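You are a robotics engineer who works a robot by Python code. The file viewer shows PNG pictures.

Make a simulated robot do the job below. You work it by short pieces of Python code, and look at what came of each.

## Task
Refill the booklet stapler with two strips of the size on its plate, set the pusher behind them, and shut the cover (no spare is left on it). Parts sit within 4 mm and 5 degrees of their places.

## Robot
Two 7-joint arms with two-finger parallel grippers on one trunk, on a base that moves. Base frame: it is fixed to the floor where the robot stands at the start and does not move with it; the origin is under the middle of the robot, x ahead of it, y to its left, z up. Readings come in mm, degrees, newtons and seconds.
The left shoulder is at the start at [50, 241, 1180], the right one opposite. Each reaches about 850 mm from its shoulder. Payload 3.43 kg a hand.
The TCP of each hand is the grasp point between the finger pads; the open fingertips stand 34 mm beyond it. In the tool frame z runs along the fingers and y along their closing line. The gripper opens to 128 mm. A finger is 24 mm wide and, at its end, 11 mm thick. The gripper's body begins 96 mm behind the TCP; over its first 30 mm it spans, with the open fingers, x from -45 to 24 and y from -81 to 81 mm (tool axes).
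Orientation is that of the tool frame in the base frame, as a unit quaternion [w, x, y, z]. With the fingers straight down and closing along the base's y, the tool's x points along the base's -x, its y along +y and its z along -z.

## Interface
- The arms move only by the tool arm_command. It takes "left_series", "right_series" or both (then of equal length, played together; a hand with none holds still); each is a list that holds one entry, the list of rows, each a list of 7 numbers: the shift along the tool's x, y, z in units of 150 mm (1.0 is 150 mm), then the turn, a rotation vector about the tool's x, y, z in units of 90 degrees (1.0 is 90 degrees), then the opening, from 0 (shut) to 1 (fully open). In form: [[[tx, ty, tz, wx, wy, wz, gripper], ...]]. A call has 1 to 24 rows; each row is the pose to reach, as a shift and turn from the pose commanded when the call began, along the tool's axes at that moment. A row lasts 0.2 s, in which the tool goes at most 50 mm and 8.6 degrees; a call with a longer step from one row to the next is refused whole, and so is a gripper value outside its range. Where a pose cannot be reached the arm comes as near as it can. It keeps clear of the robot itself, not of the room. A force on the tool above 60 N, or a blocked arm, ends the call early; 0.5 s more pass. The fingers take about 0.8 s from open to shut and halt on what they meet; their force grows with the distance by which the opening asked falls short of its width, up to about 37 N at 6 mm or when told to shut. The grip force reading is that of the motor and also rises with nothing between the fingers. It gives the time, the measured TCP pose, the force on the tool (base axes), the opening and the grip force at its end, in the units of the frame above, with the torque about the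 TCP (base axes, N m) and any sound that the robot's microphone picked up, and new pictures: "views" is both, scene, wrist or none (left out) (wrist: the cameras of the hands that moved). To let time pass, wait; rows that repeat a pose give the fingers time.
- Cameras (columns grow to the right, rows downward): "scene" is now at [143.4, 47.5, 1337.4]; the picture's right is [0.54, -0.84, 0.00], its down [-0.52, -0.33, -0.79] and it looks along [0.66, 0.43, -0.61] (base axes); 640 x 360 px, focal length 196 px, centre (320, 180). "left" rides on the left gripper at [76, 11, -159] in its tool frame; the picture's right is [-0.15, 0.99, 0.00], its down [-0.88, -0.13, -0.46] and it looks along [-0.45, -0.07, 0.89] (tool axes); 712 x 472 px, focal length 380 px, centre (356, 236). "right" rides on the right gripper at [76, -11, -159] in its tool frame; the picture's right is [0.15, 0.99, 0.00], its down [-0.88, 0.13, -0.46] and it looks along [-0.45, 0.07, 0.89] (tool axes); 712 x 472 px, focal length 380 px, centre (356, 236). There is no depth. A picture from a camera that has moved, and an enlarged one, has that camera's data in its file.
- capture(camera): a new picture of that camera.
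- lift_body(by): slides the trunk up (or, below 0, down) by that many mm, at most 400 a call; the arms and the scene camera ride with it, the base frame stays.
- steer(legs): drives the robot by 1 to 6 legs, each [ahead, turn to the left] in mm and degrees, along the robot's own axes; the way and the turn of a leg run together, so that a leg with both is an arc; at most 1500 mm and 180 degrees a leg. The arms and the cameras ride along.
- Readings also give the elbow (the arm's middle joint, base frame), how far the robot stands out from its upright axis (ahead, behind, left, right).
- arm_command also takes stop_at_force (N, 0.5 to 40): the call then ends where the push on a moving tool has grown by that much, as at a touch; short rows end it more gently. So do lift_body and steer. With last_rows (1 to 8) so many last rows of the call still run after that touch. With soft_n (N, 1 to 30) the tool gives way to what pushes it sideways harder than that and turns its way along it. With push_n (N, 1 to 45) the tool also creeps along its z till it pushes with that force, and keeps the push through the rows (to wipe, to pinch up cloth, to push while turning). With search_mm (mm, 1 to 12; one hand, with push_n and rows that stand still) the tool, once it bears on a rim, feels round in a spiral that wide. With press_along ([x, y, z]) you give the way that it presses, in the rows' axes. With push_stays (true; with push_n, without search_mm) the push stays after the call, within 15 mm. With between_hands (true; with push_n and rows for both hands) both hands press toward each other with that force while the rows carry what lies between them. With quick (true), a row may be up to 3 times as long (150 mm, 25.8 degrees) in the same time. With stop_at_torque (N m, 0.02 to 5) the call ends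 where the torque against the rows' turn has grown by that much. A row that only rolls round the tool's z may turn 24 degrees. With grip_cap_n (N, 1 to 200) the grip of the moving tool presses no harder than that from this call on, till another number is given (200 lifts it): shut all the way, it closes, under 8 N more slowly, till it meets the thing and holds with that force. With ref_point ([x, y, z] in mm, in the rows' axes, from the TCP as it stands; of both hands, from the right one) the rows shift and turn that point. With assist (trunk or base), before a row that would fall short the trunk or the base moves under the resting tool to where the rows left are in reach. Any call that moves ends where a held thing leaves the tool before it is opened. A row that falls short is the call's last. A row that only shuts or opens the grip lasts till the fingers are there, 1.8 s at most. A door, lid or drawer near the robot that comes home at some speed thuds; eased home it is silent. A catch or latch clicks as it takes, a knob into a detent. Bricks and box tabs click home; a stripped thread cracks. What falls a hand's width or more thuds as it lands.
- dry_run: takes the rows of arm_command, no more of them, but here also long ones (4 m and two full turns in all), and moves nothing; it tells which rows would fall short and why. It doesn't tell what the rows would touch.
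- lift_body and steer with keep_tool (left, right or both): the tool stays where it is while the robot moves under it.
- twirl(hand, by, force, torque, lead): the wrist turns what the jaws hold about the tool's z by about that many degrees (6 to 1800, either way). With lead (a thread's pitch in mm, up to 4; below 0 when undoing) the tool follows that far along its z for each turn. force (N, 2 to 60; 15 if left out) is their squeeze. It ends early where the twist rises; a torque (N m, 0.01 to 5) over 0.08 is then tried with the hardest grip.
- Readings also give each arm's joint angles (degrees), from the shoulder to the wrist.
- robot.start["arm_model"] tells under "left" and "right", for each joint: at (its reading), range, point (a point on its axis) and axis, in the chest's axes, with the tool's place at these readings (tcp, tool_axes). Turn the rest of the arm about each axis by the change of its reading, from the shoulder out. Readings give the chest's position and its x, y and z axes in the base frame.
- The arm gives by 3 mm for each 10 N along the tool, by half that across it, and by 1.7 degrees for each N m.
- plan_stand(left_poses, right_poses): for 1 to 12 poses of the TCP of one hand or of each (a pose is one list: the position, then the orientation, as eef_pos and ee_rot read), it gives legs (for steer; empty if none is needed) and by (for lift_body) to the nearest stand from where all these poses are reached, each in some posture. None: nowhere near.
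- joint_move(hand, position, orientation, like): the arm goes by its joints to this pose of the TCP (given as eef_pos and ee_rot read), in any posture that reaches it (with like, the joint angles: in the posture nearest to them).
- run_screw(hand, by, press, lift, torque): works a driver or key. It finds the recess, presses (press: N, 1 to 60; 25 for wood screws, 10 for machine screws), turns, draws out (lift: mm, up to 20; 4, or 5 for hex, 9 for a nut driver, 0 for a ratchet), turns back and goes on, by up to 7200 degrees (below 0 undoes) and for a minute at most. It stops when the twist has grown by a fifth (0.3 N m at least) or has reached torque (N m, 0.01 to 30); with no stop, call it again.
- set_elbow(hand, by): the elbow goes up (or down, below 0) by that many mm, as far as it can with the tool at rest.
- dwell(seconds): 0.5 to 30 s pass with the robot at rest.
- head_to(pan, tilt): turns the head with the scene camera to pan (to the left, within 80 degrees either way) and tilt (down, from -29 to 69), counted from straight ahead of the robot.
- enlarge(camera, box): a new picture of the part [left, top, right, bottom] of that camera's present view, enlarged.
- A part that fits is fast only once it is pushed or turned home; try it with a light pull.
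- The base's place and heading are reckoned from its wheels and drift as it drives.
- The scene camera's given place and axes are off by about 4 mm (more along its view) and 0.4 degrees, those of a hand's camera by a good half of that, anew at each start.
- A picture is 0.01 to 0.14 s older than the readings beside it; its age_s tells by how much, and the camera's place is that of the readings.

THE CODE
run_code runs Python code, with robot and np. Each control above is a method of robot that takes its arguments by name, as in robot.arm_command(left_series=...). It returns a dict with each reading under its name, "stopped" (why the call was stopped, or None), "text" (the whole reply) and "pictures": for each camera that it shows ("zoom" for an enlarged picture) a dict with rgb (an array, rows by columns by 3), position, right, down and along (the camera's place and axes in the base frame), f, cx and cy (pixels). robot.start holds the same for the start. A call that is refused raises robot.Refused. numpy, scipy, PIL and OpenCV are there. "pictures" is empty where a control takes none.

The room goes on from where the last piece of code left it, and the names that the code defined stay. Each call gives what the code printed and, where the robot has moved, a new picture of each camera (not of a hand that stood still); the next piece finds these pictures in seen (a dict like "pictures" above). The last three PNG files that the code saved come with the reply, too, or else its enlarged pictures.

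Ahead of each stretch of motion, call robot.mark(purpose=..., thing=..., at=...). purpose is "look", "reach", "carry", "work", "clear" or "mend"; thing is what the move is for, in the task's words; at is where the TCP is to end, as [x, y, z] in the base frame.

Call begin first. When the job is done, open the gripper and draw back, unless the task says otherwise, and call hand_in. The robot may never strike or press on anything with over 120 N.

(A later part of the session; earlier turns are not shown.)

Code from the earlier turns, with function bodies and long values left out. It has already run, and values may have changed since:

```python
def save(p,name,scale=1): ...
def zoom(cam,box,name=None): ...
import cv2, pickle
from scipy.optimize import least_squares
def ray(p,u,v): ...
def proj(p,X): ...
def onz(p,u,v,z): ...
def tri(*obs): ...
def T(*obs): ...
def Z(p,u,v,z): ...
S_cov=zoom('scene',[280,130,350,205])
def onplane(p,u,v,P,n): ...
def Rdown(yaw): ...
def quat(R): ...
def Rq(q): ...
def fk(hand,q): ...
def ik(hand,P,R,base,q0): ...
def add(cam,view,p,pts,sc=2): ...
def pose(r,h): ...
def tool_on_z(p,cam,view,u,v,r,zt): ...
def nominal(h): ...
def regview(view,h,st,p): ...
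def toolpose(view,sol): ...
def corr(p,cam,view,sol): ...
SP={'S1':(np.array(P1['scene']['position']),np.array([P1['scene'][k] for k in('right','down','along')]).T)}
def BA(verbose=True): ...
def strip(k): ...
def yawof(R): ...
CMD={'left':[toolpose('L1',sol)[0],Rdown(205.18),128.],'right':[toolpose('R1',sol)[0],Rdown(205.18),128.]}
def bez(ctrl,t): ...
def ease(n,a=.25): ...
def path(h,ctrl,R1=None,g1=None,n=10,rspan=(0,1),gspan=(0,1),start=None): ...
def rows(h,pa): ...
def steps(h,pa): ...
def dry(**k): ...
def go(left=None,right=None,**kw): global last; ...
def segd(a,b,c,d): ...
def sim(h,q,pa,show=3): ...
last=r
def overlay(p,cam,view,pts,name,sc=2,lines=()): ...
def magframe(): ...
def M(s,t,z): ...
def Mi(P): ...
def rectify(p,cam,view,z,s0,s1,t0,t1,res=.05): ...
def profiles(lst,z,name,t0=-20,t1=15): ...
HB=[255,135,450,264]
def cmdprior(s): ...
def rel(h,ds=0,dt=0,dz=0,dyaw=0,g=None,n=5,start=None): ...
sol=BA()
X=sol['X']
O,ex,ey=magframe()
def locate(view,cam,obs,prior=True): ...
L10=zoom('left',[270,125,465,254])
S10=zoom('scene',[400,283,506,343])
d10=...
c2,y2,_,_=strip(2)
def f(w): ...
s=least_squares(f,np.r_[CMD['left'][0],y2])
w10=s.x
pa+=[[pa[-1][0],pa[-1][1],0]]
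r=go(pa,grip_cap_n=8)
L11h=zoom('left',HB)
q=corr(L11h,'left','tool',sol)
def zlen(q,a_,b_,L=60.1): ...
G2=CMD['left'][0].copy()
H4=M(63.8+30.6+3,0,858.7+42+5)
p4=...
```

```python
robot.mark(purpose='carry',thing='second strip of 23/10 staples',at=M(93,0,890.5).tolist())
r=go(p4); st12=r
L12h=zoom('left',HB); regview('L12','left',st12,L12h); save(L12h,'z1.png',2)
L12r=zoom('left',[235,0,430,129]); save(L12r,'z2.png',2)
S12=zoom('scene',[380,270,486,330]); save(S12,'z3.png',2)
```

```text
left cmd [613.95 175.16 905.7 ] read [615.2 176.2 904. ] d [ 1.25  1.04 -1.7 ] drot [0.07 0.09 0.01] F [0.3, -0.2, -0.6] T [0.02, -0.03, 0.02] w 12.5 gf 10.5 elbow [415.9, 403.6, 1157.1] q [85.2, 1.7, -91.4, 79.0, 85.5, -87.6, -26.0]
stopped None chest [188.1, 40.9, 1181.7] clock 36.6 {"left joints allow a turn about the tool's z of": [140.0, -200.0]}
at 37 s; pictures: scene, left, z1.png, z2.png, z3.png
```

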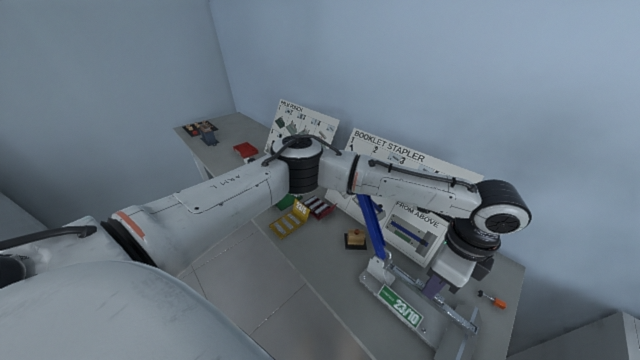

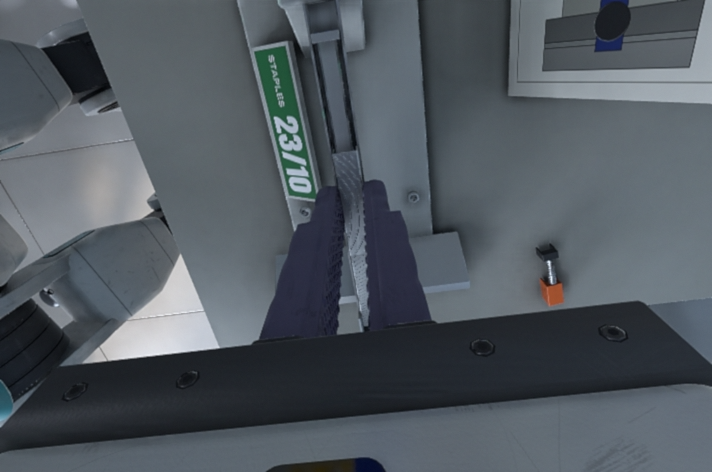

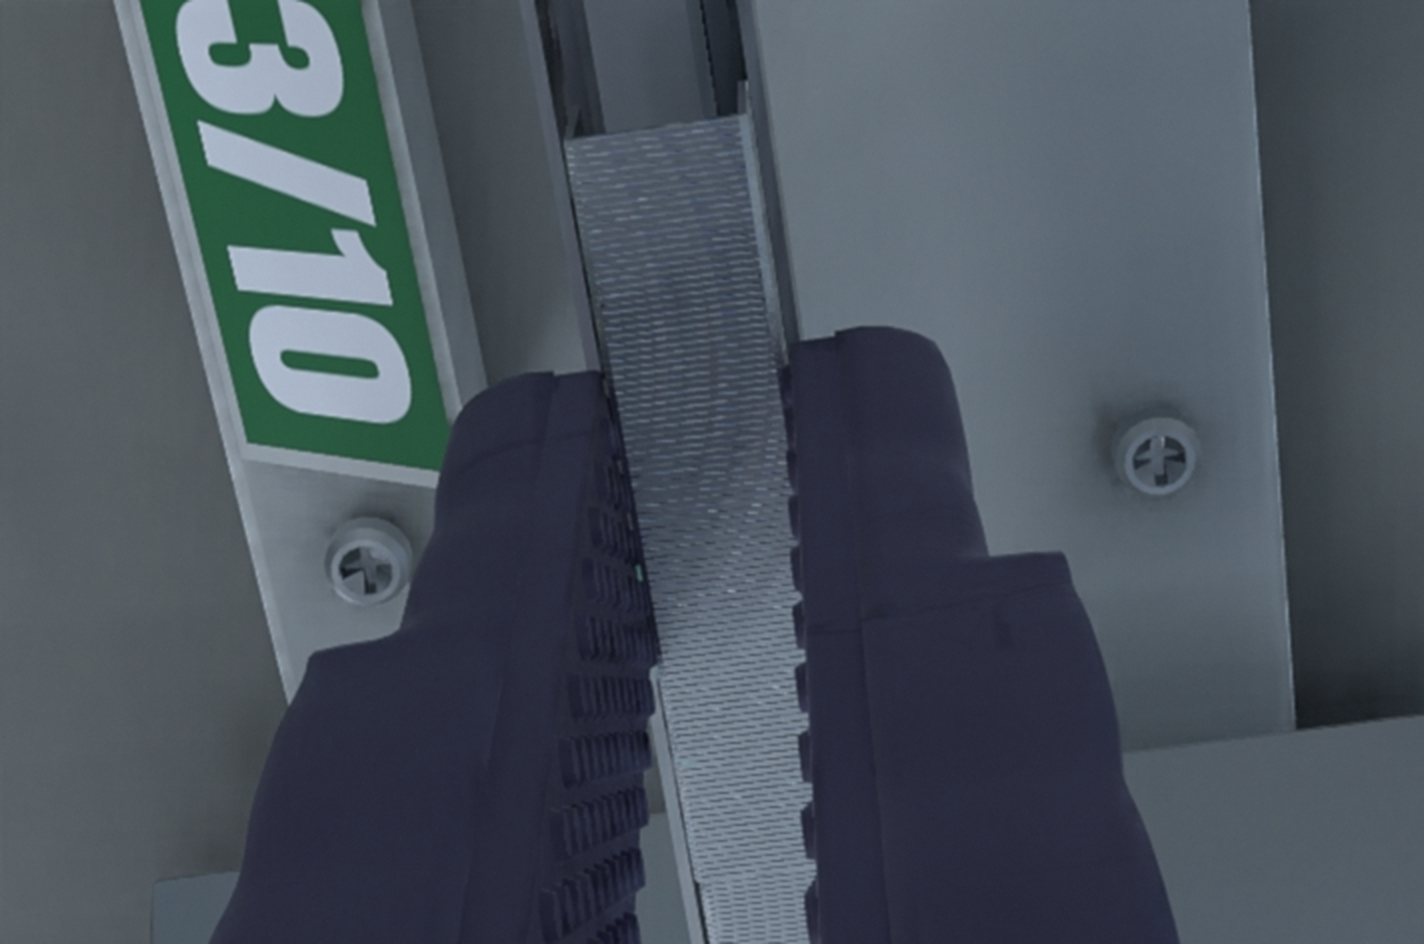

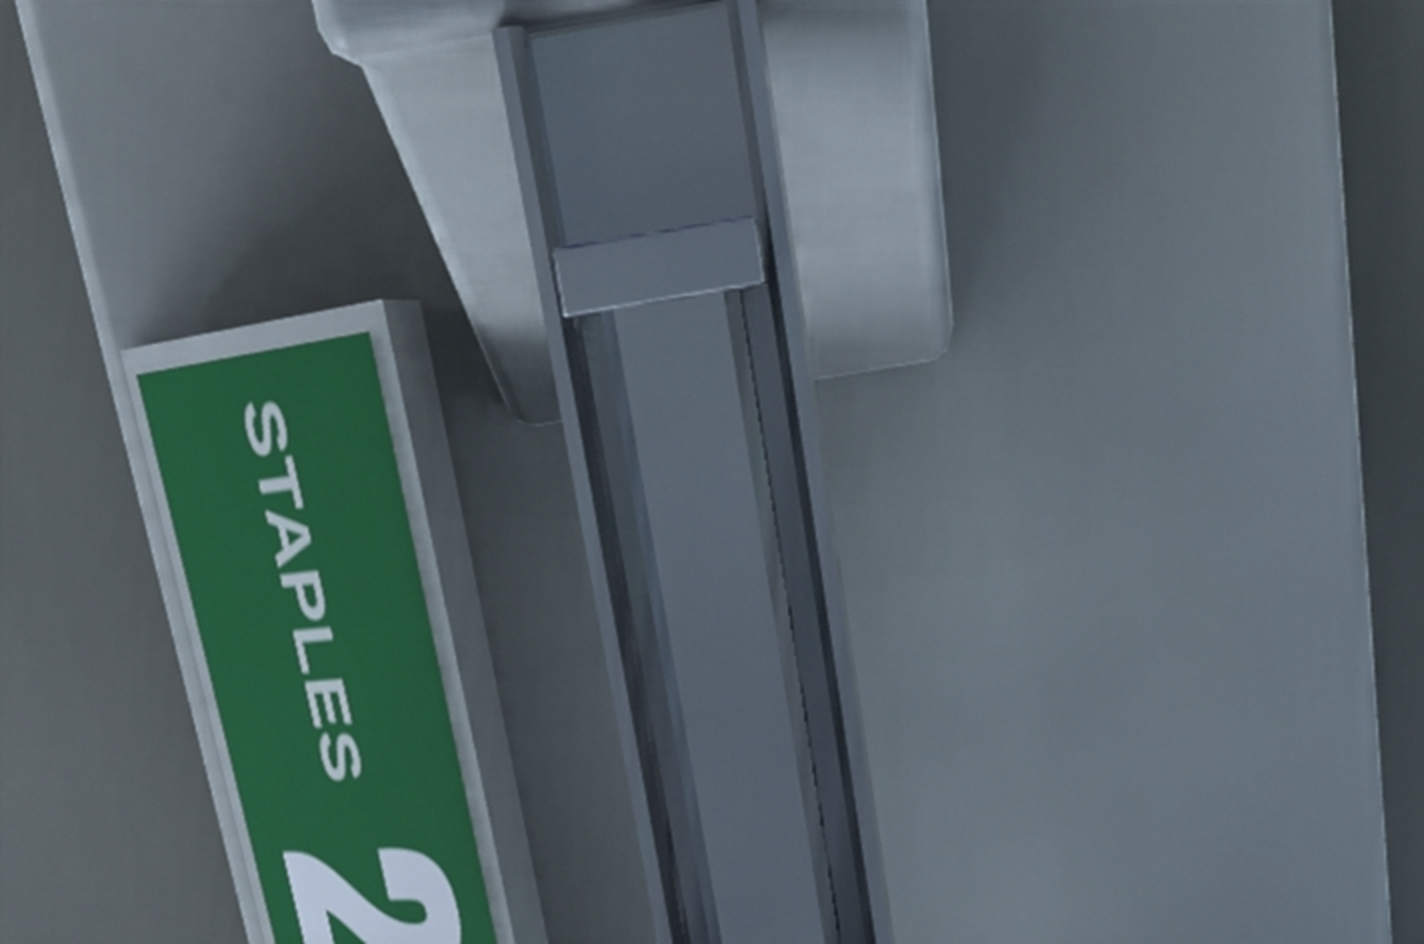

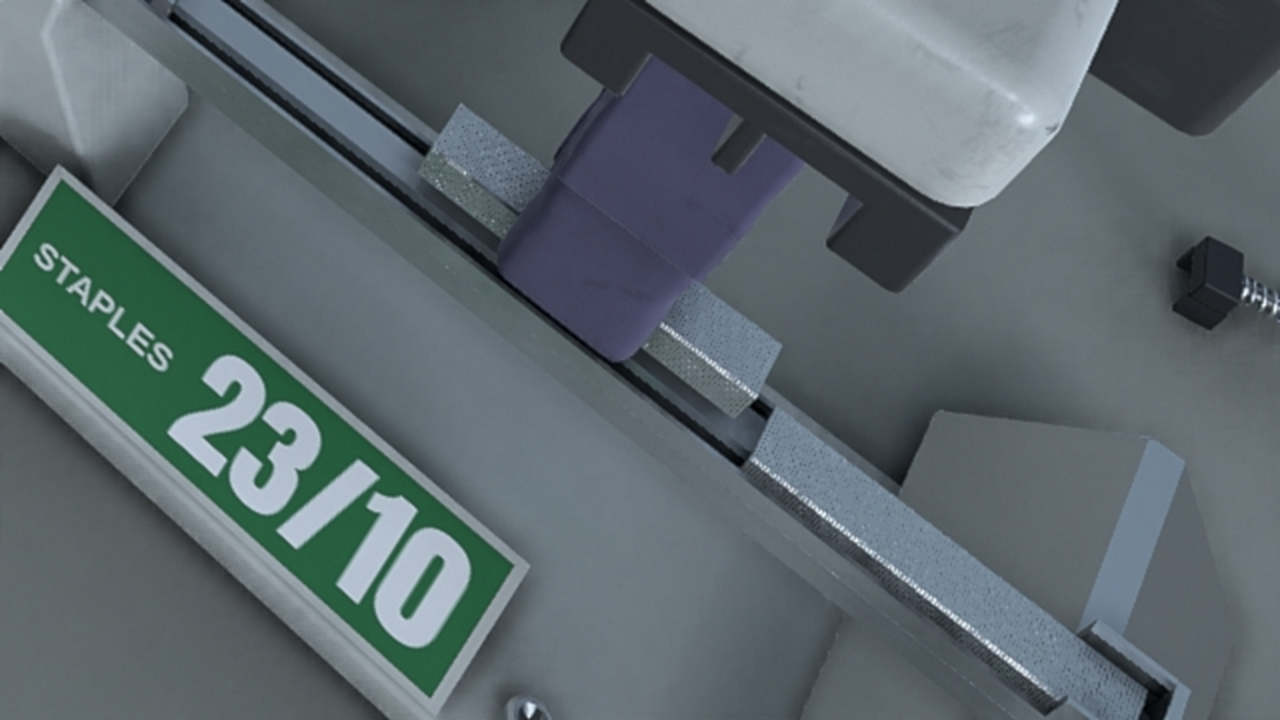

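```python
P,R=locate('L12','left',[(L12h,{'scrFN':(365,571),'scrFF':(1160,462)},2),(L12r,{'plRL':(120,351),'plRU':(383,299),'postFF':(764,283),'postRF':(754,216),'postRN':(555,249)},2)])
locate('S12','scene',[(S12,{'plRU':(58,164),'plFU':(530,567),'plFL':(436,716),'noseF':(1191,692),'cheekF':(1098,621),'pbRF':(1208,236)},2)])
qs_=corr(S12,'scene','S12',sol); q=corr(L12h,'left','L12',sol)
h2={}
for n,a_,b_ in[('RN',(433,153),(568,139)),('RF',(462,103),(746,114)),('FN',(759,395),(698,884)),('RNb',(418,174),(572,106))]:
    Xp,e=T((qs_,*a_),(q,*b_)); h2[n]=R.T@(Xp-P); print(n,Mi(Xp),e,h2[n])
print('strip1 rear',Mi(Z(qs_,776,407,858.7)))
profiles([(L12r,'left','L12',170,178),(L12r,'left','L12',150,158),(L12h,'left','L12',128,132)],855.3,'z1.png',-15,15)
```

```text
L12 [-0.43  0.95 -0.07 -0.01 -0.06  0.13] res [-0.2  0.1  0.4 -0.   0.3 -0.5 -0.2  0.7 -0.8 -2.5  0.4  1.1  0.2  1.1]
tool [ 99.51   1.19 904.64] yaw 101.71 tilt s,t -0.03 0.05 cmd [ 97.4  -0.  905.7] 101.6
S12 [ 0.25  0.21 -0.25 -0.   -0.03  0.01] res [ 0.1  0.4  0.2 -0.1 -0.1 -0.2 -0.2 -0.6 -0.1  0.5  0.2  0.2]
RN [128.5   -4.98 872.2 ] [0.25 0.25] [29.   -6.2  32.42]
RF [128.87   7.6  873.55] [0.15 0.15] [29.37  6.38 31.08]
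FN [ 68.92  -4.88 874.14] [0.25 0.25] [-30.58  -6.09  30.52]
RNb [128.67  -5.16 863.44] [0.21 0.21] [29.17 -6.39 41.18]
strip1 rear [ 63.83   5.81 858.7 ]
L12 cam [ 177.32   14.07 1063.91] tan 0.06744386318148864
L12 cam [ 177.32   14.07 1063.91] tan 0.06744386318148864
L12 cam [ 177.32   14.07 1063.91] tan 0.06744386318148864
at 37 s; pictures: z1.png
```

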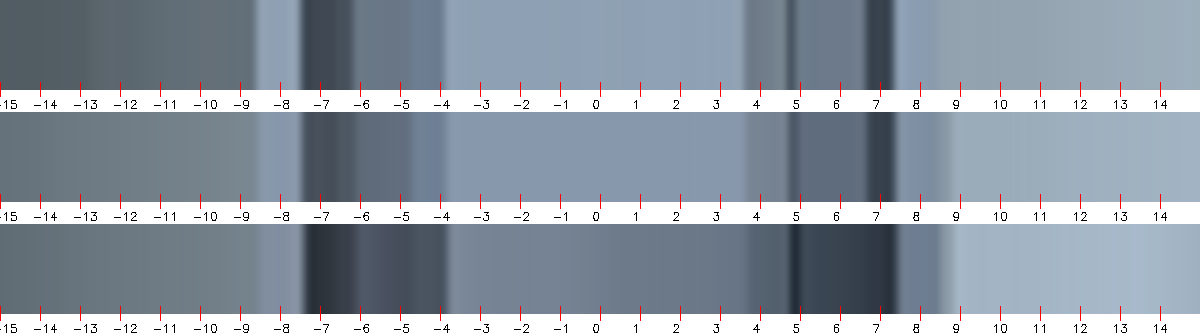

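```python
r=go(rel('left',-2.0,-1.3,-6.3,0.0,n=4)); st13=r
L13h=zoom('left',HB); regview('L13','left',st13,L13h); save(L13h,'z1.png',2)
L13r=zoom('left',[235,0,430,129]); save(L13r,'z2.png',1)
S13=zoom('scene',[380,270,486,330]); save(S13,'z3.png',1)
def track(p0,uv,p1,guess=None,sc=2,w=14,srch=30):
    g0=cv2.cvtColor(p0['rgb'].astype(np.uint8),cv2.COLOR_RGB2GRAY).astype(np.float32); g1=cv2.cvtColor(p1['rgb'].astype(np.uint8),cv2.COLOR_RGB2GRAY).astype(np.float32)
    c=np.array(uv)/sc-.5; g=c if guess is None else np.array(guess)-.5
    t=cv2.getRectSubPix(g0,(2*w+1,2*w+1),tuple(map(float,c))); a_=cv2.getRectSubPix(g1,(2*(w+srch)+1,)*2,tuple(map(float,g)))
    m=cv2.matchTemplate(a_,t,cv2.TM_CCOEFF_NORMED); j,i=np.unravel_index(m[1:-1,1:-1].argmax(),(m.shape[0]-2,m.shape[1]-2)); i+=1;j+=1
    dx=(m[j,i-1]-m[j,i+1])/(2*(m[j,i-1]-2*m[j,i]+m[j,i+1])); dy=(m[j-1,i]-m[j+1,i])/(2*(m[j-1,i]-2*m[j,i]+m[j+1,i]))
    if m[j,i]<.8: print('weak match',uv,m[j,i])
    return (g+[i+dx-srch,j+dy-srch]+.5)*sc
def loc2(view,ph,pr_):
    A={'scrFN':(365,571),'scrFF':(1160,462)};B={'plRL':(120,351),'plRU':(383,299),'postFF':(764,283),'postRF':(754,216),'postRN':(555,249)}
    return locate(view,'left',[(p1,{n:track(p0,uv,p1,proj(corr(p1,'left',view,sol),sol['X'][n]),srch=16) for n,uv in D.items()},2) for p0,p1,D in((L12h,ph,A),(L12r,pr_,B))])
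P,R=loc2('L13',L13h,L13r)
for n in h2: print(n,Mi(P+R@h2[n]))
```

```text
left cmd [613.08 172.94 899.4 ] read [612.7 173.2 897.8] d [-0.38  0.26 -1.6 ] drot [ 0.09 -0.07  0.01] F [-0.4, 0.4, -0.3] T [-0.01, -0.01, 0.01] w 12.5 gf 10.2 elbow [413.5, 399.9, 1149.6] q [84.5, 1.4, -91.7, 79.1, 84.9, -87.1, -25.6]
stopped None chest [188.1, 40.8, 1181.7] clock 37.8 {"left joints allow a turn about the tool's z of": [140.0, -200.0]}
L13 [ 0.28  0.98  0.4  -0.04 -0.03  0.13] res [ 0.   0.2  0.3  0.2  0.2 -0.6 -0.5  0.7 -0.8 -2.8  0.3  0.6  0.7  1.9]
tool [ 96.95  -0.67 898.17] yaw 101.7 tilt s,t -0.01 0.08 cmd [ 95.4  -1.3 899.4] 101.6
RN [125.95  -6.82 865.74]
RF [126.32   5.76 867.1 ]
FN [ 66.37  -6.73 867.65]
RNb [126.12  -6.99 856.98]
at 38 s; pictures: scene, left, z1.png, z2.png, z3.png
```

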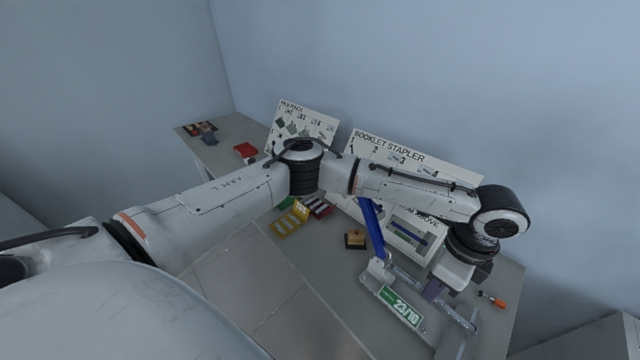

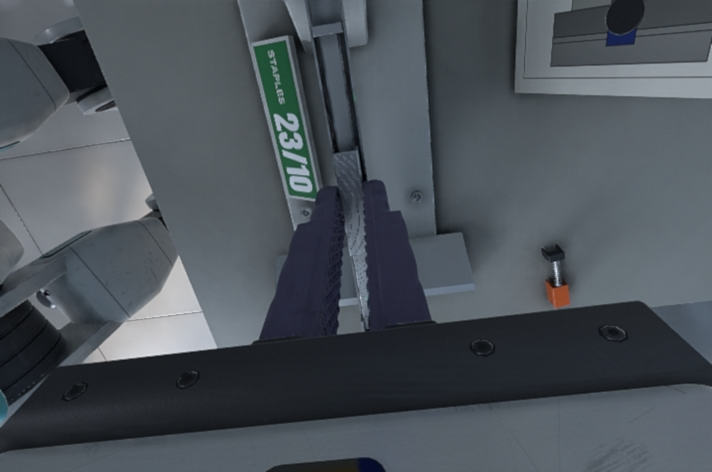

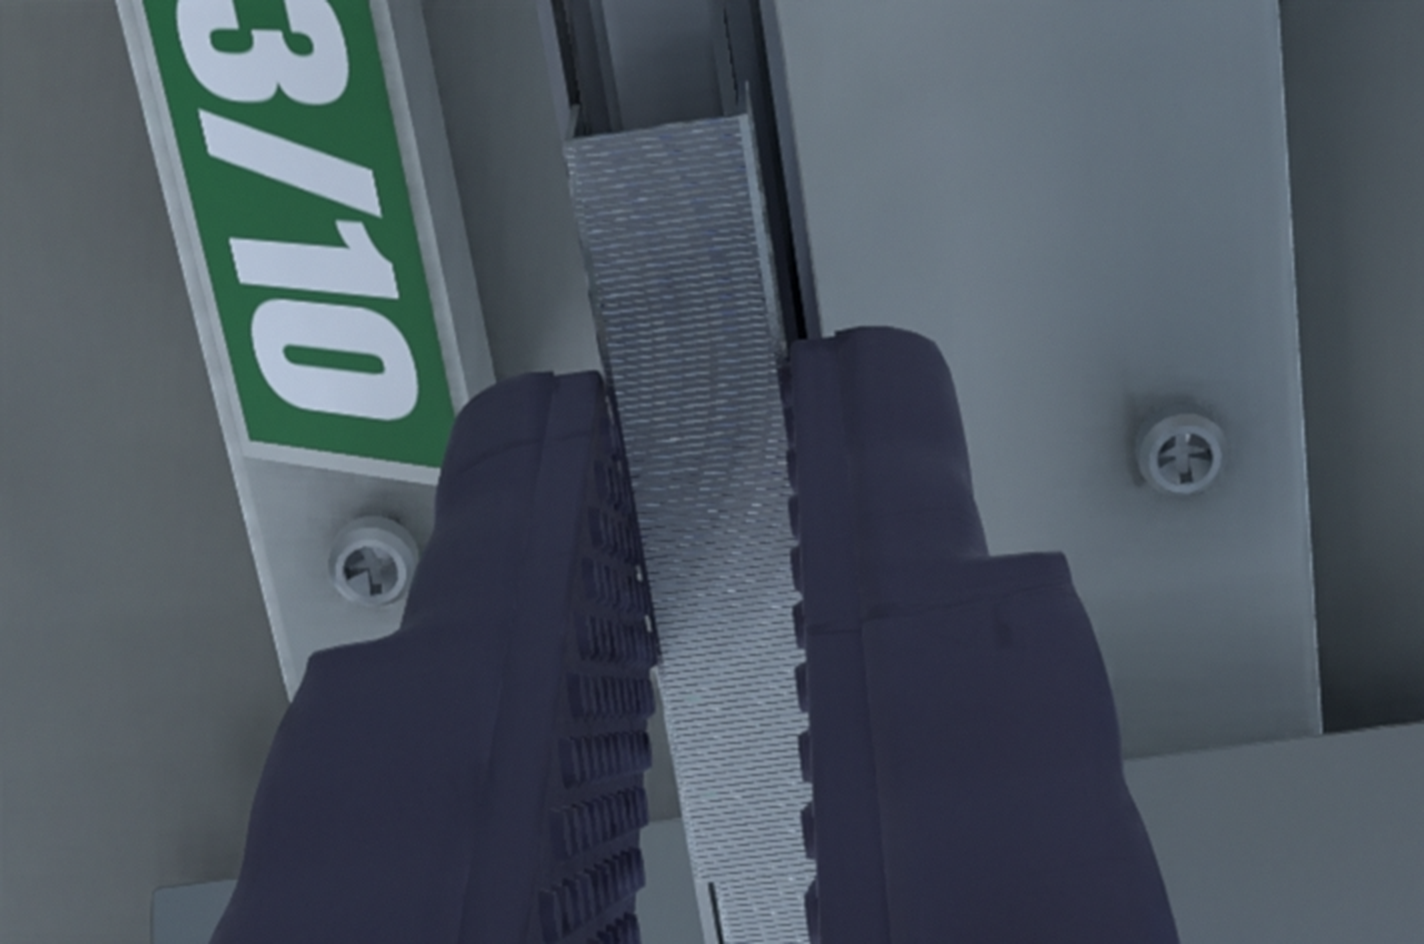

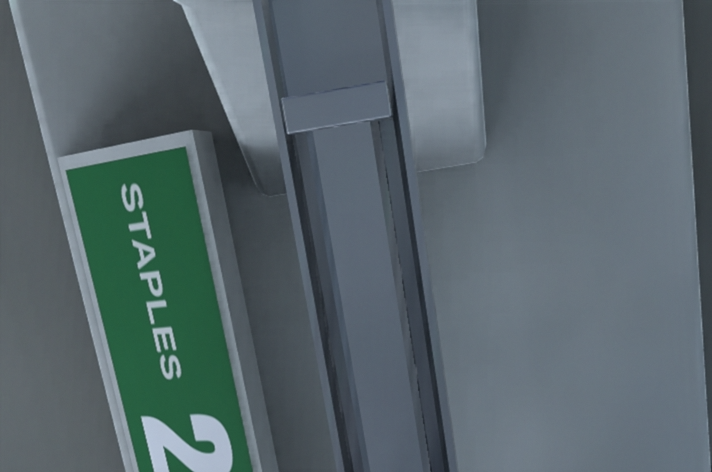

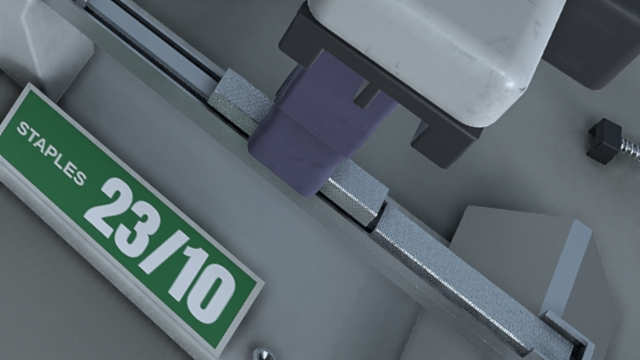

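```python
C=CMD['left'][0]
pa=path('left',[C+ey*.45+[0,0,-1],C+ey*.45+[0,0,-3],C+ey*.45-ex*.3+[0,0,-7.0]],n=6)
pa+=rel('left',-4.1,0,0,n=6,start=pa[-1])
r=go(pa,stop_at_force=5); st14=r
L14h=zoom('left',HB); regview('L14','left',st14,L14h); save(L14h,'z1.png',2)
L14r=zoom('left',[235,0,430,129])
S14=zoom('scene',[390,280,496,340]); save(S14,'z3.png',2)
P,R=loc2('L14',L14h,L14r)
for n in h2: print(n,Mi(P+R@h2[n]))
```

```text
left cmd [614.42 168.72 892.4 ] read [614.8 169.3 891.9] d [ 0.38  0.58 -0.5 ] drot [ 0.02 -0.16  0.01] F [0.9, 1.5, -0.5] T [0.03, -0.04, -0.01] w 12.5 gf 10.4 elbow [416.9, 398.0, 1145.6] q [83.8, 0.6, -92.1, 78.3, 84.3, -86.6, -25.5]
stopped None chest [188.1, 40.8, 1181.7] clock 40.5 {"left joints allow a turn about the tool's z of": [140.0, -200.0]}
L14 [-0.1   0.43 -0.28 -0.01 -0.02  0.11] res [-0.1  0.   0.3  0.   0.2 -0.6 -0.4  0.6 -0.9 -2.8  0.1  0.9  0.8  1.7]
tool [ 92.69  -0.31 891.44] yaw 101.77 tilt s,t 0.0 0.15 cmd [ 91.    -0.85 892.4 ] 101.6
RN [121.69  -6.45 859.01]
RF [122.07   6.13 860.38]
FN [ 62.11  -6.29 860.91]
RNb [121.86  -6.62 850.24]
at 41 s; pictures: scene, left, z1.png, z3.png
```

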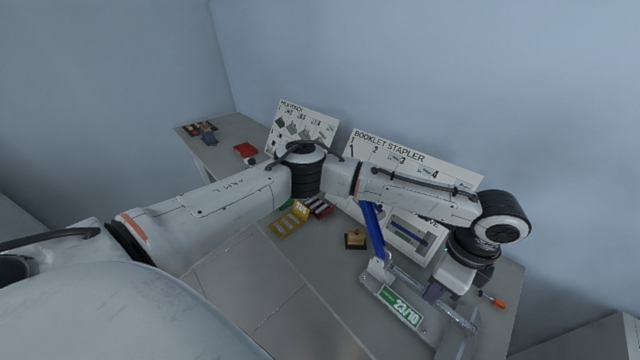

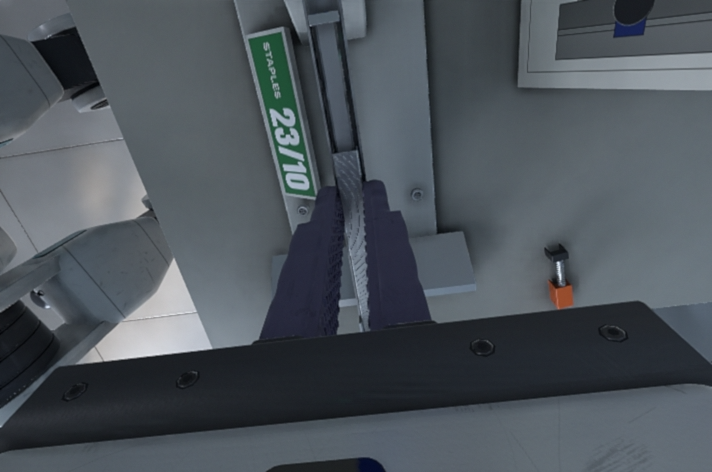

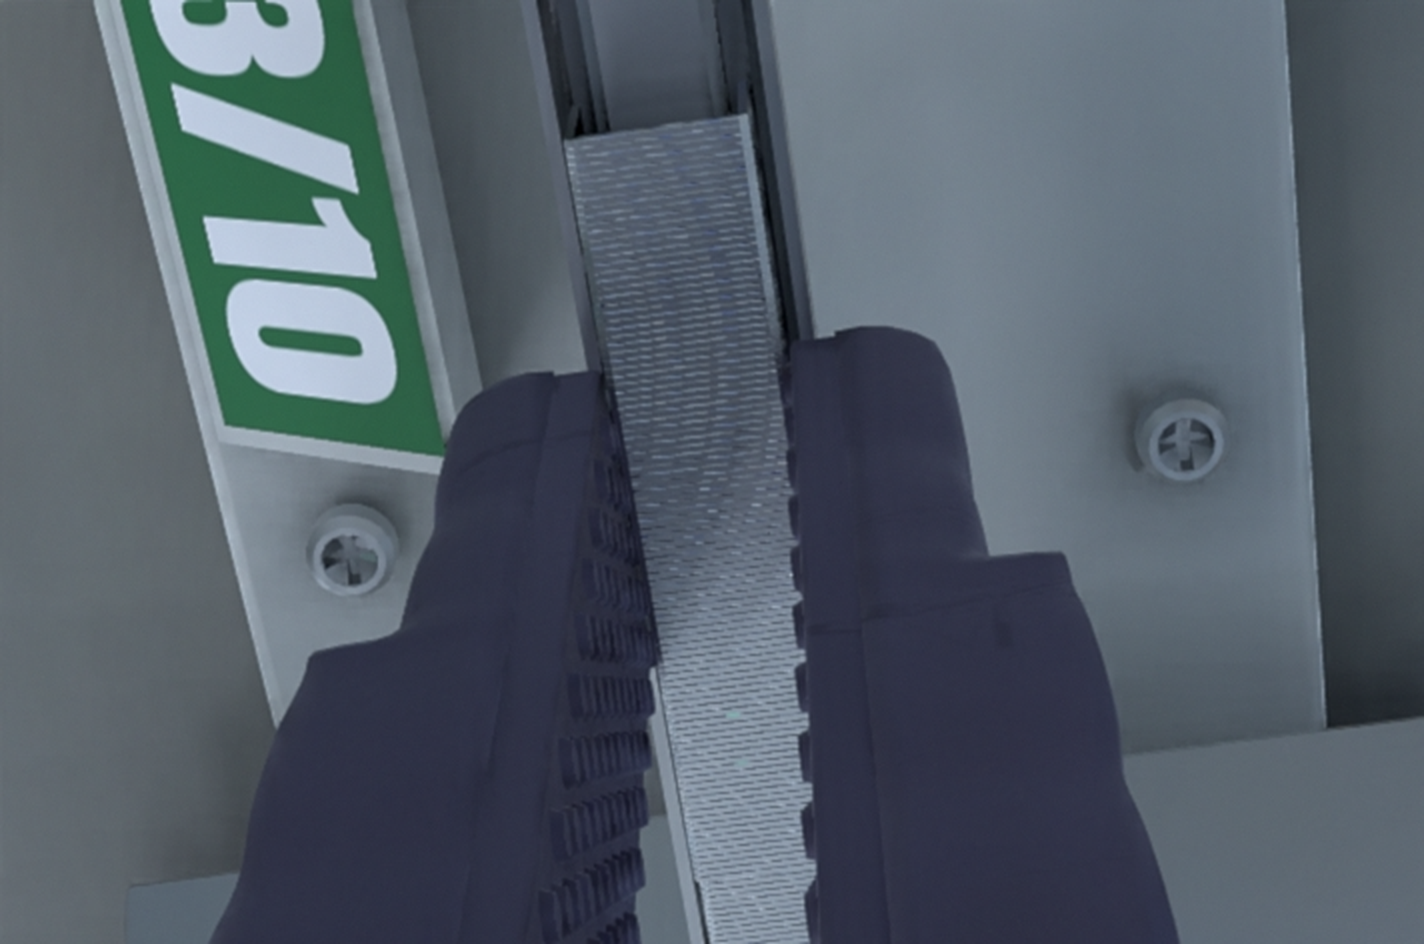

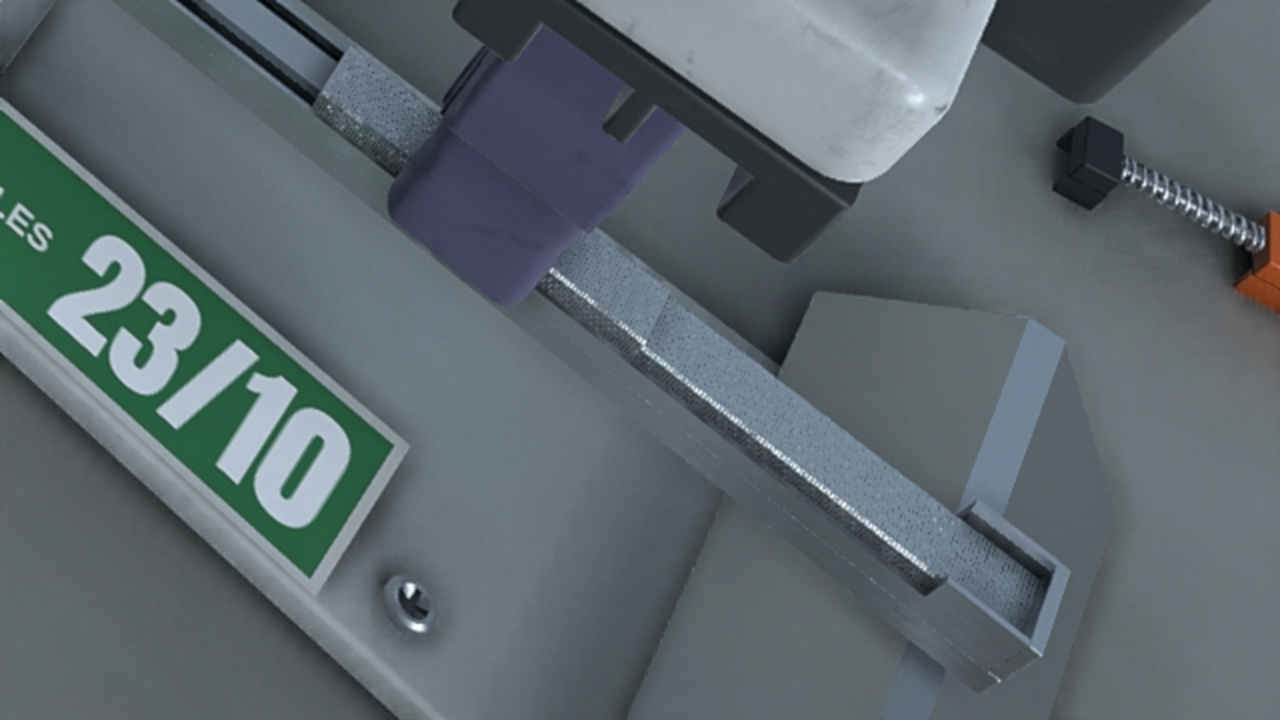

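```python
robot.mark(purpose='clear',thing='second strip of 23/10 staples',at=P.tolist())
r=go([[CMD['left'][0]-[0,0,.6],CMD['left'][1],22.]]*2); st15=r
L15h=zoom('left',HB); regview('L15','left',st15,L15h); save(L15h,'z1.png',2)
L15r=zoom('left',[235,0,430,129])
S15=zoom('scene',[390,280,496,340]); save(S15,'z2.png',2)
P,R=loc2('L15',L15h,L15r)
HS,HZ=Mi(X['pin'])[0],X['pin'][2]; print(HS,HZ)
q0=corr(S_cov,'scene','S0',sol)
for nm,(u,v),off in [('tip near edge',(478,112),-11),('tip near top',(435,132),-11),('tip far edge',(510,80),11),('skirt end far',(777,555),11),('low near top',(730,636),-11),('knob',(437,203),0)]:
    Y=Mi(onplane(q0,u/2,v/2,M(0,off,0),ey)); print(nm,Y,'r',np.hypot(Y[0]-HS,Y[2]-HZ),'ang',np.degrees(np.arctan2(Y[2]-HZ,HS-Y[0])))
def CP(a_,u,v,t=0):  # cover point: u along cover from hinge, v up when shut
    a_=np.radians(a_); return M(HS-u*np.cos(a_)+v*np.sin(a_),t,HZ+u*np.sin(a_)+v*np.cos(a_))
def coverlines(A,ku=196,kv=(11,25),kr=16,L=222,w=11.5,v0=-12,v1=6):
    ls=[]
    for v in kv:
        c=[CP(A,ku+kr*np.cos(th),v,kr*np.sin(th)) for th in np.linspace(0,2*np.pi,25)]; ls+=[(a_,b_,(255,255,0)) for a_,b_ in zip(c[:-1],c[1:])]
    for t in(-w,w):
        for v in(v0,v1): ls.append((CP(A,30,v,t),CP(A,L,v,t),(255,0,0)))
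        ls.append((CP(A,L,v0,t),CP(A,L,v1,t),(255,0,0)))
    return ls
overlay(S_cov,'scene','S0',[],'z3.png',2,coverlines(120))
```

```text
left cmd [614.42 168.72 891.8 ] read [614.6 168.9 891.9] d [0.18 0.18 0.1 ] drot [ 0.02 -0.16  0.01] F [-0.1, 0.3, 0.1] T [0.01, 0.0, 0.04] w 21.3 gf 0.1 elbow [416.9, 398.0, 1145.6] q [83.8, 0.6, -92.1, 78.3, 84.2, -86.6, -25.5]
stopped None chest [188.1, 40.8, 1181.7] clock 41.4 {"left joints allow a turn about the tool's z of": [140.0, -200.0]}
weak match (365, 571) 0.6687584
L15 [-0.02  0.46 -0.13  0.03 -0.04  0.11] res [ 0.2  0.2  0.1  0.2  0.3 -0.7 -0.6  0.1 -1.2 -3.8  0.2  1.5  1.1  2.3]
tool [ 92.41  -0.48 891.59] yaw 101.76 tilt s,t 0.04 0.18 cmd [ 91.    -0.85 891.8 ] 101.6
219.69468875165708 866.8171993770178
tip near edge [ 320.6   -11.   1067.11] r 224.27098085116936 ang 116.73814089310778
tip near top [ 336.65  -11.   1057.08] r 223.3288106933578 ang 121.57890504386472
tip far edge [ 319.98   11.   1068.32] r 225.07629261665275 ang 116.45793262601087
skirt end far [222.88  11.   898.43] r 31.77476314117378 ang 95.751802798856
low near top [232.45 -11.   874.17] r 14.726735405807071 ang 150.03954558442726
knob [ 344.54   -0.   1023.87] r 200.63149889827642 ang 128.48275967243094
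at 41 s; pictures: scene, left, z1.png, z2.png, z3.png
```

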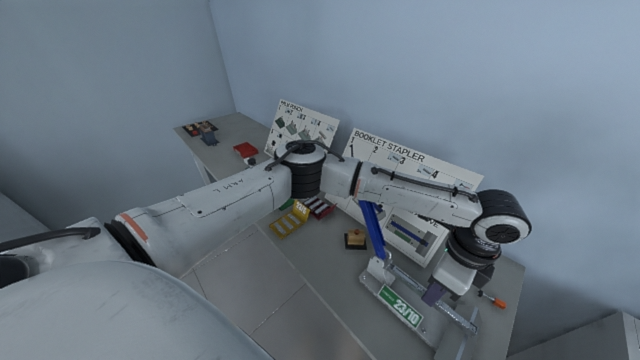

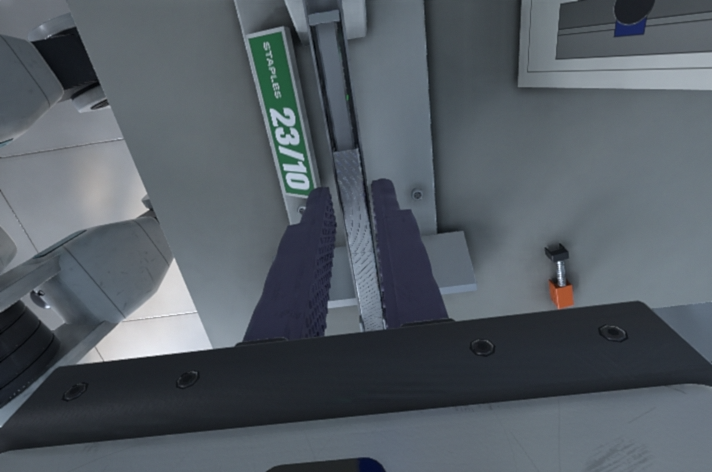

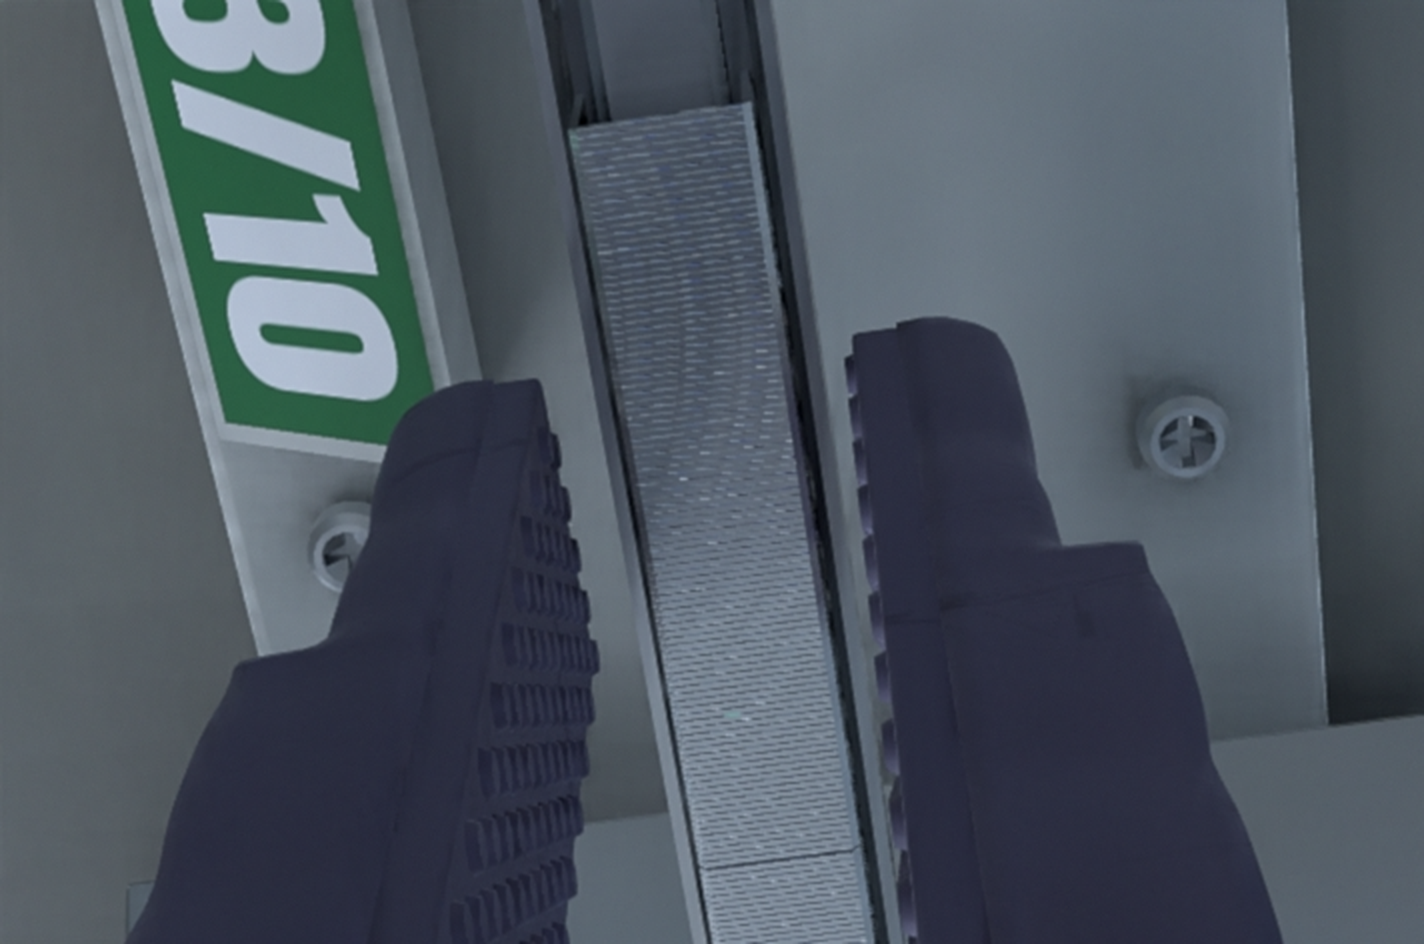

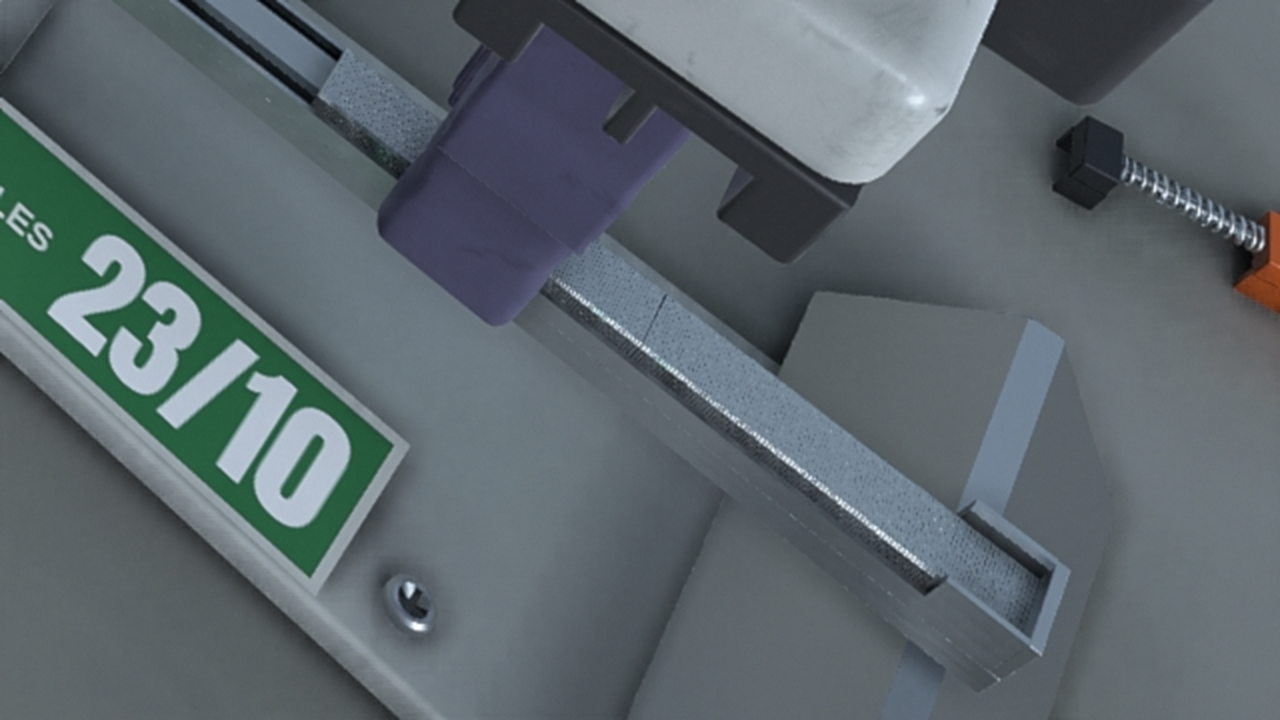

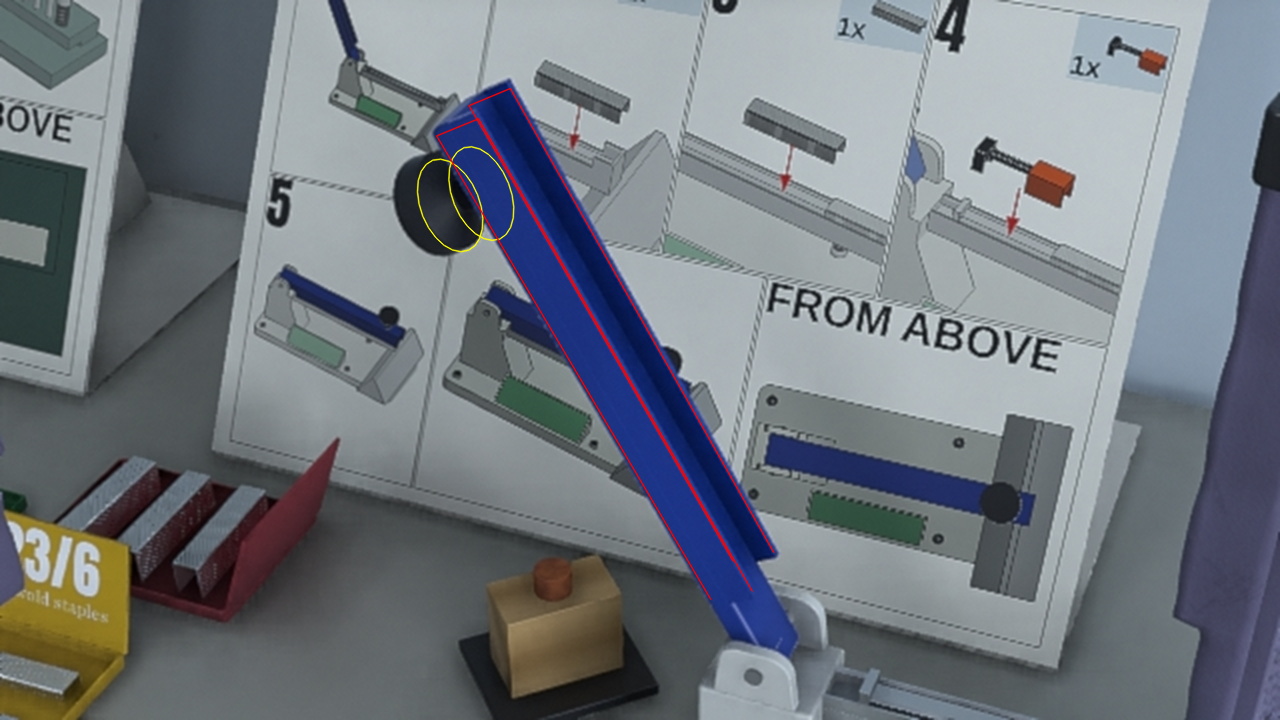

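```python
ez=np.array([0,0,1.])
def Rphi(phi):
    p=np.radians(phi); z=np.cos(p)*ex-np.sin(p)*ez; return np.array([np.cross(ey,z),ey,z]).T
print(Rphi(90).round(3),Rdown(101.78).round(3))
KU,KV=198,29.5
def knobpose(A,phi,back=0): 
    R=Rphi(phi); return [CP(A,KU,KV)-R[:,2]*(20+back),R]
qn=np.array(last['left_joint angles'])
for f0,f1 in((185,65),(170,75),(180,70),(195,75)):
    Pw,Rw=knobpose(120,f0,55); print(f0,f1,'wait',Mi(Pw))
    C=CMD['left'][0]
    p5=path('left',[C+[0,0,90],M(100,-140,1000),M(300,-260,1010),M(470,-160,1020),Pw],Rw,60,n=24,rspan=(.3,1),gspan=(.1,.6))
    q_,d=sim('left',qn,p5,6)
    arc=[knobpose(A,f1+(f0-f1)*A/120)+[0] for A in np.linspace(120,0,13)]
    sim('left',q_,arc,3)
```

```text
[[-0.2   0.98 -0.  ]
 [ 0.98  0.2   0.  ]
 [ 0.    0.   -1.  ]] [[-0.2   0.98  0.  ]
 [ 0.98  0.2   0.  ]
 [ 0.    0.   -1.  ]]
185 65 wait [ 418.96    0.   1017.  ]
   [614. 169. 898.] [ 84.   1. -92.  79.  85. -87. -25.] 0.0 [ 418.  396. 1149.] 130
   [524. 194. 978.] [ 91.  14. -85. 105.  93. -95. -12.] 0.0 [ 385.  460. 1188.] 183
   [ 416.  326. 1007.] [ 75.  69. -68. 126. 115. -76. -49.] 0.0 [ 124.  590. 1154.] 197
   [ 471.  478. 1017.] [ 62.  62. -66.  69. 154. -97. -98.] 0.0 [ 152.  582. 1110.] 281
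   [ 549.  490. 1017.] [  65.   36.  -69.   27.  164. -115. -104.] 0.1 [ 279.  534. 1078.] 278
   [ 560.  436. 1022.] [  60.   42.  -65.   49.  164. -100. -101.] 0.0 [ 244.  546. 1066.] 224
   [ 579.  342. 1073.] [ 78.  48. -72.  82. 142. -76. -75.] 0.0 [ 238.  569. 1138.] 133
   [ 602.  234. 1069.] [ 97.  30. -85.  90. 120. -73. -44.] 0.0 [ 322.  523. 1215.] 167
   [ 621.  143. 1011.] [106.  -1. -98.  77. 109. -82. -28.] 0.0 [ 413.  384. 1261.] 226
   [631.  93. 914.] [  82.  -23.  -90.   59.   73. -108.  -24.] 37.9 [ 440.  271. 1144.] 199
170 75 wait [ 418.1    -0.   1036.56]
   [614. 169. 898.] [ 84.   1. -92.  79.  85. -87. -25.] 0.0 [ 418.  396. 1149.] 130
   [524. 194. 978.] [ 91.  14. -85. 105.  93. -95. -12.] 0.0 [ 385.  460. 1188.] 183
   [ 416.  326. 1009.] [ 78.  66. -69. 127. 112. -80. -43.] 0.0 [ 140.  590. 1158.] 199
   [ 472.  478. 1028.] [ 68.  64. -66.  76. 144. -94. -91.] 0.0 [ 145.  587. 1130.] 272
   [ 549.  489. 1037.] [  69.   44.  -65.   44.  151. -106.  -97.] 0.0 [ 247.  558. 1104.] 268
   [ 560.  436. 1027.] [ 65.  46. -65.  58. 152. -94. -94.] 0.0 [ 231.  561. 1092.] 213
   [ 580.  340. 1076.] [ 81.  46. -71.  84. 134. -79. -68.] 0.0 [ 247.  567. 1150.] 142
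   [ 602.  234. 1070.] [ 96.  29. -82.  90. 116. -76. -42.] 0.0 [ 329.  518. 1210.] 174
   [ 620.  144. 1011.] [102.   2. -93.  79. 106. -82. -27.] 0.0 [ 410.  402. 1243.] 209
   [630.  96. 916.] [  84.  -23.  -90.   55.   78. -102.  -26.] 7.6 [ 441.  272. 1153.] 202
180 70 wait [ 419.24   -0.   1023.54]
   [614. 169. 898.] [ 84.   1. -92.  79.  85. -87. -25.] 0.0 [ 418.  396. 1149.] 130
   [524. 194. 978.] [ 91.  14. -85. 105.  93. -95. -12.] 0.0 [ 385.  460. 1188.] 183
   [ 416.  326. 1008.] [ 76.  68. -69. 126. 114. -77. -47.] 0.0 [ 129.  590. 1155.] 198
   [ 471.  478. 1021.] [ 64.  63. -66.  71. 151. -95. -96.] 0.0 [ 149.  584. 1117.] 278
   [ 549.  490. 1024.] [  66.   39.  -65.   33.  158. -111. -101.] 0.0 [ 266.  543. 1084.] 275
   [ 560.  436. 1024.] [ 61.  43. -64.  52. 159. -98. -98.] 0.0 [ 239.  552. 1073.] 220
   [ 580.  341. 1074.] [ 78.  47. -71.  83. 139. -77. -72.] 0.0 [ 240.  568. 1139.] 135
   [ 602.  234. 1069.] [ 96.  30. -83.  90. 119. -74. -44.] 0.0 [ 323.  523. 1209.] 167
   [ 620.  144. 1011.] [104.   1. -95.  78. 108. -81. -27.] 0.0 [ 411.  396. 1251.] 216
   [631.  94. 915.] [  84.  -23.  -90.   57.   75. -105.  -25.] 22.8 [ 440.  271. 1148.] 201
195 75 wait [ 416.69   -0.   1004.13]
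   [614. 169. 898.] [ 84.   1. -92.  79.  85. -87. -25.] 0.0 [ 418.  396. 1149.] 130
   [524. 194. 978.] [ 91.  14. -85. 105.  92. -95. -12.] 0.0 [ 385.  460. 1188.] 183
   [ 416.  326. 1006.] [ 73.  71. -68. 125. 118. -74. -53.] 0.0 [ 115.  589. 1151.] 196
   [ 472.  477. 1010.] [  58.   59.  -66.   64.  160.  -99. -102.] 0.0 [ 160.  577. 1094.] 287
   [ 549.  488. 1004.] [  57.   34.  -57.   28.  164. -115. -102.] 12.7 [ 271.  523. 1045.] 276
   [ 560.  436. 1018.] [  54.   36.  -55.   43.  164. -105. -100.] 0.0 [ 256.  525. 1035.] 229
   [ 579.  343. 1070.] [ 66.  46. -61.  79. 145. -78. -79.] 0.0 [ 234.  562. 1097.] 126
   [ 601.  237. 1067.] [ 86.  34. -75.  91. 120. -72. -48.] 0.0 [ 307.  536. 1168.] 136
   [ 620.  147. 1011.] [ 98.   7. -90.  82. 105. -79. -28.] 0.0 [ 402.  426. 1225.] 191
   [630.  96. 916.] [  84.  -23.  -90.   55.   78. -102.  -26.] 7.6 [ 441.  272. 1153.] 202
at 41 s; pictures: none, as the robot has not moved
```

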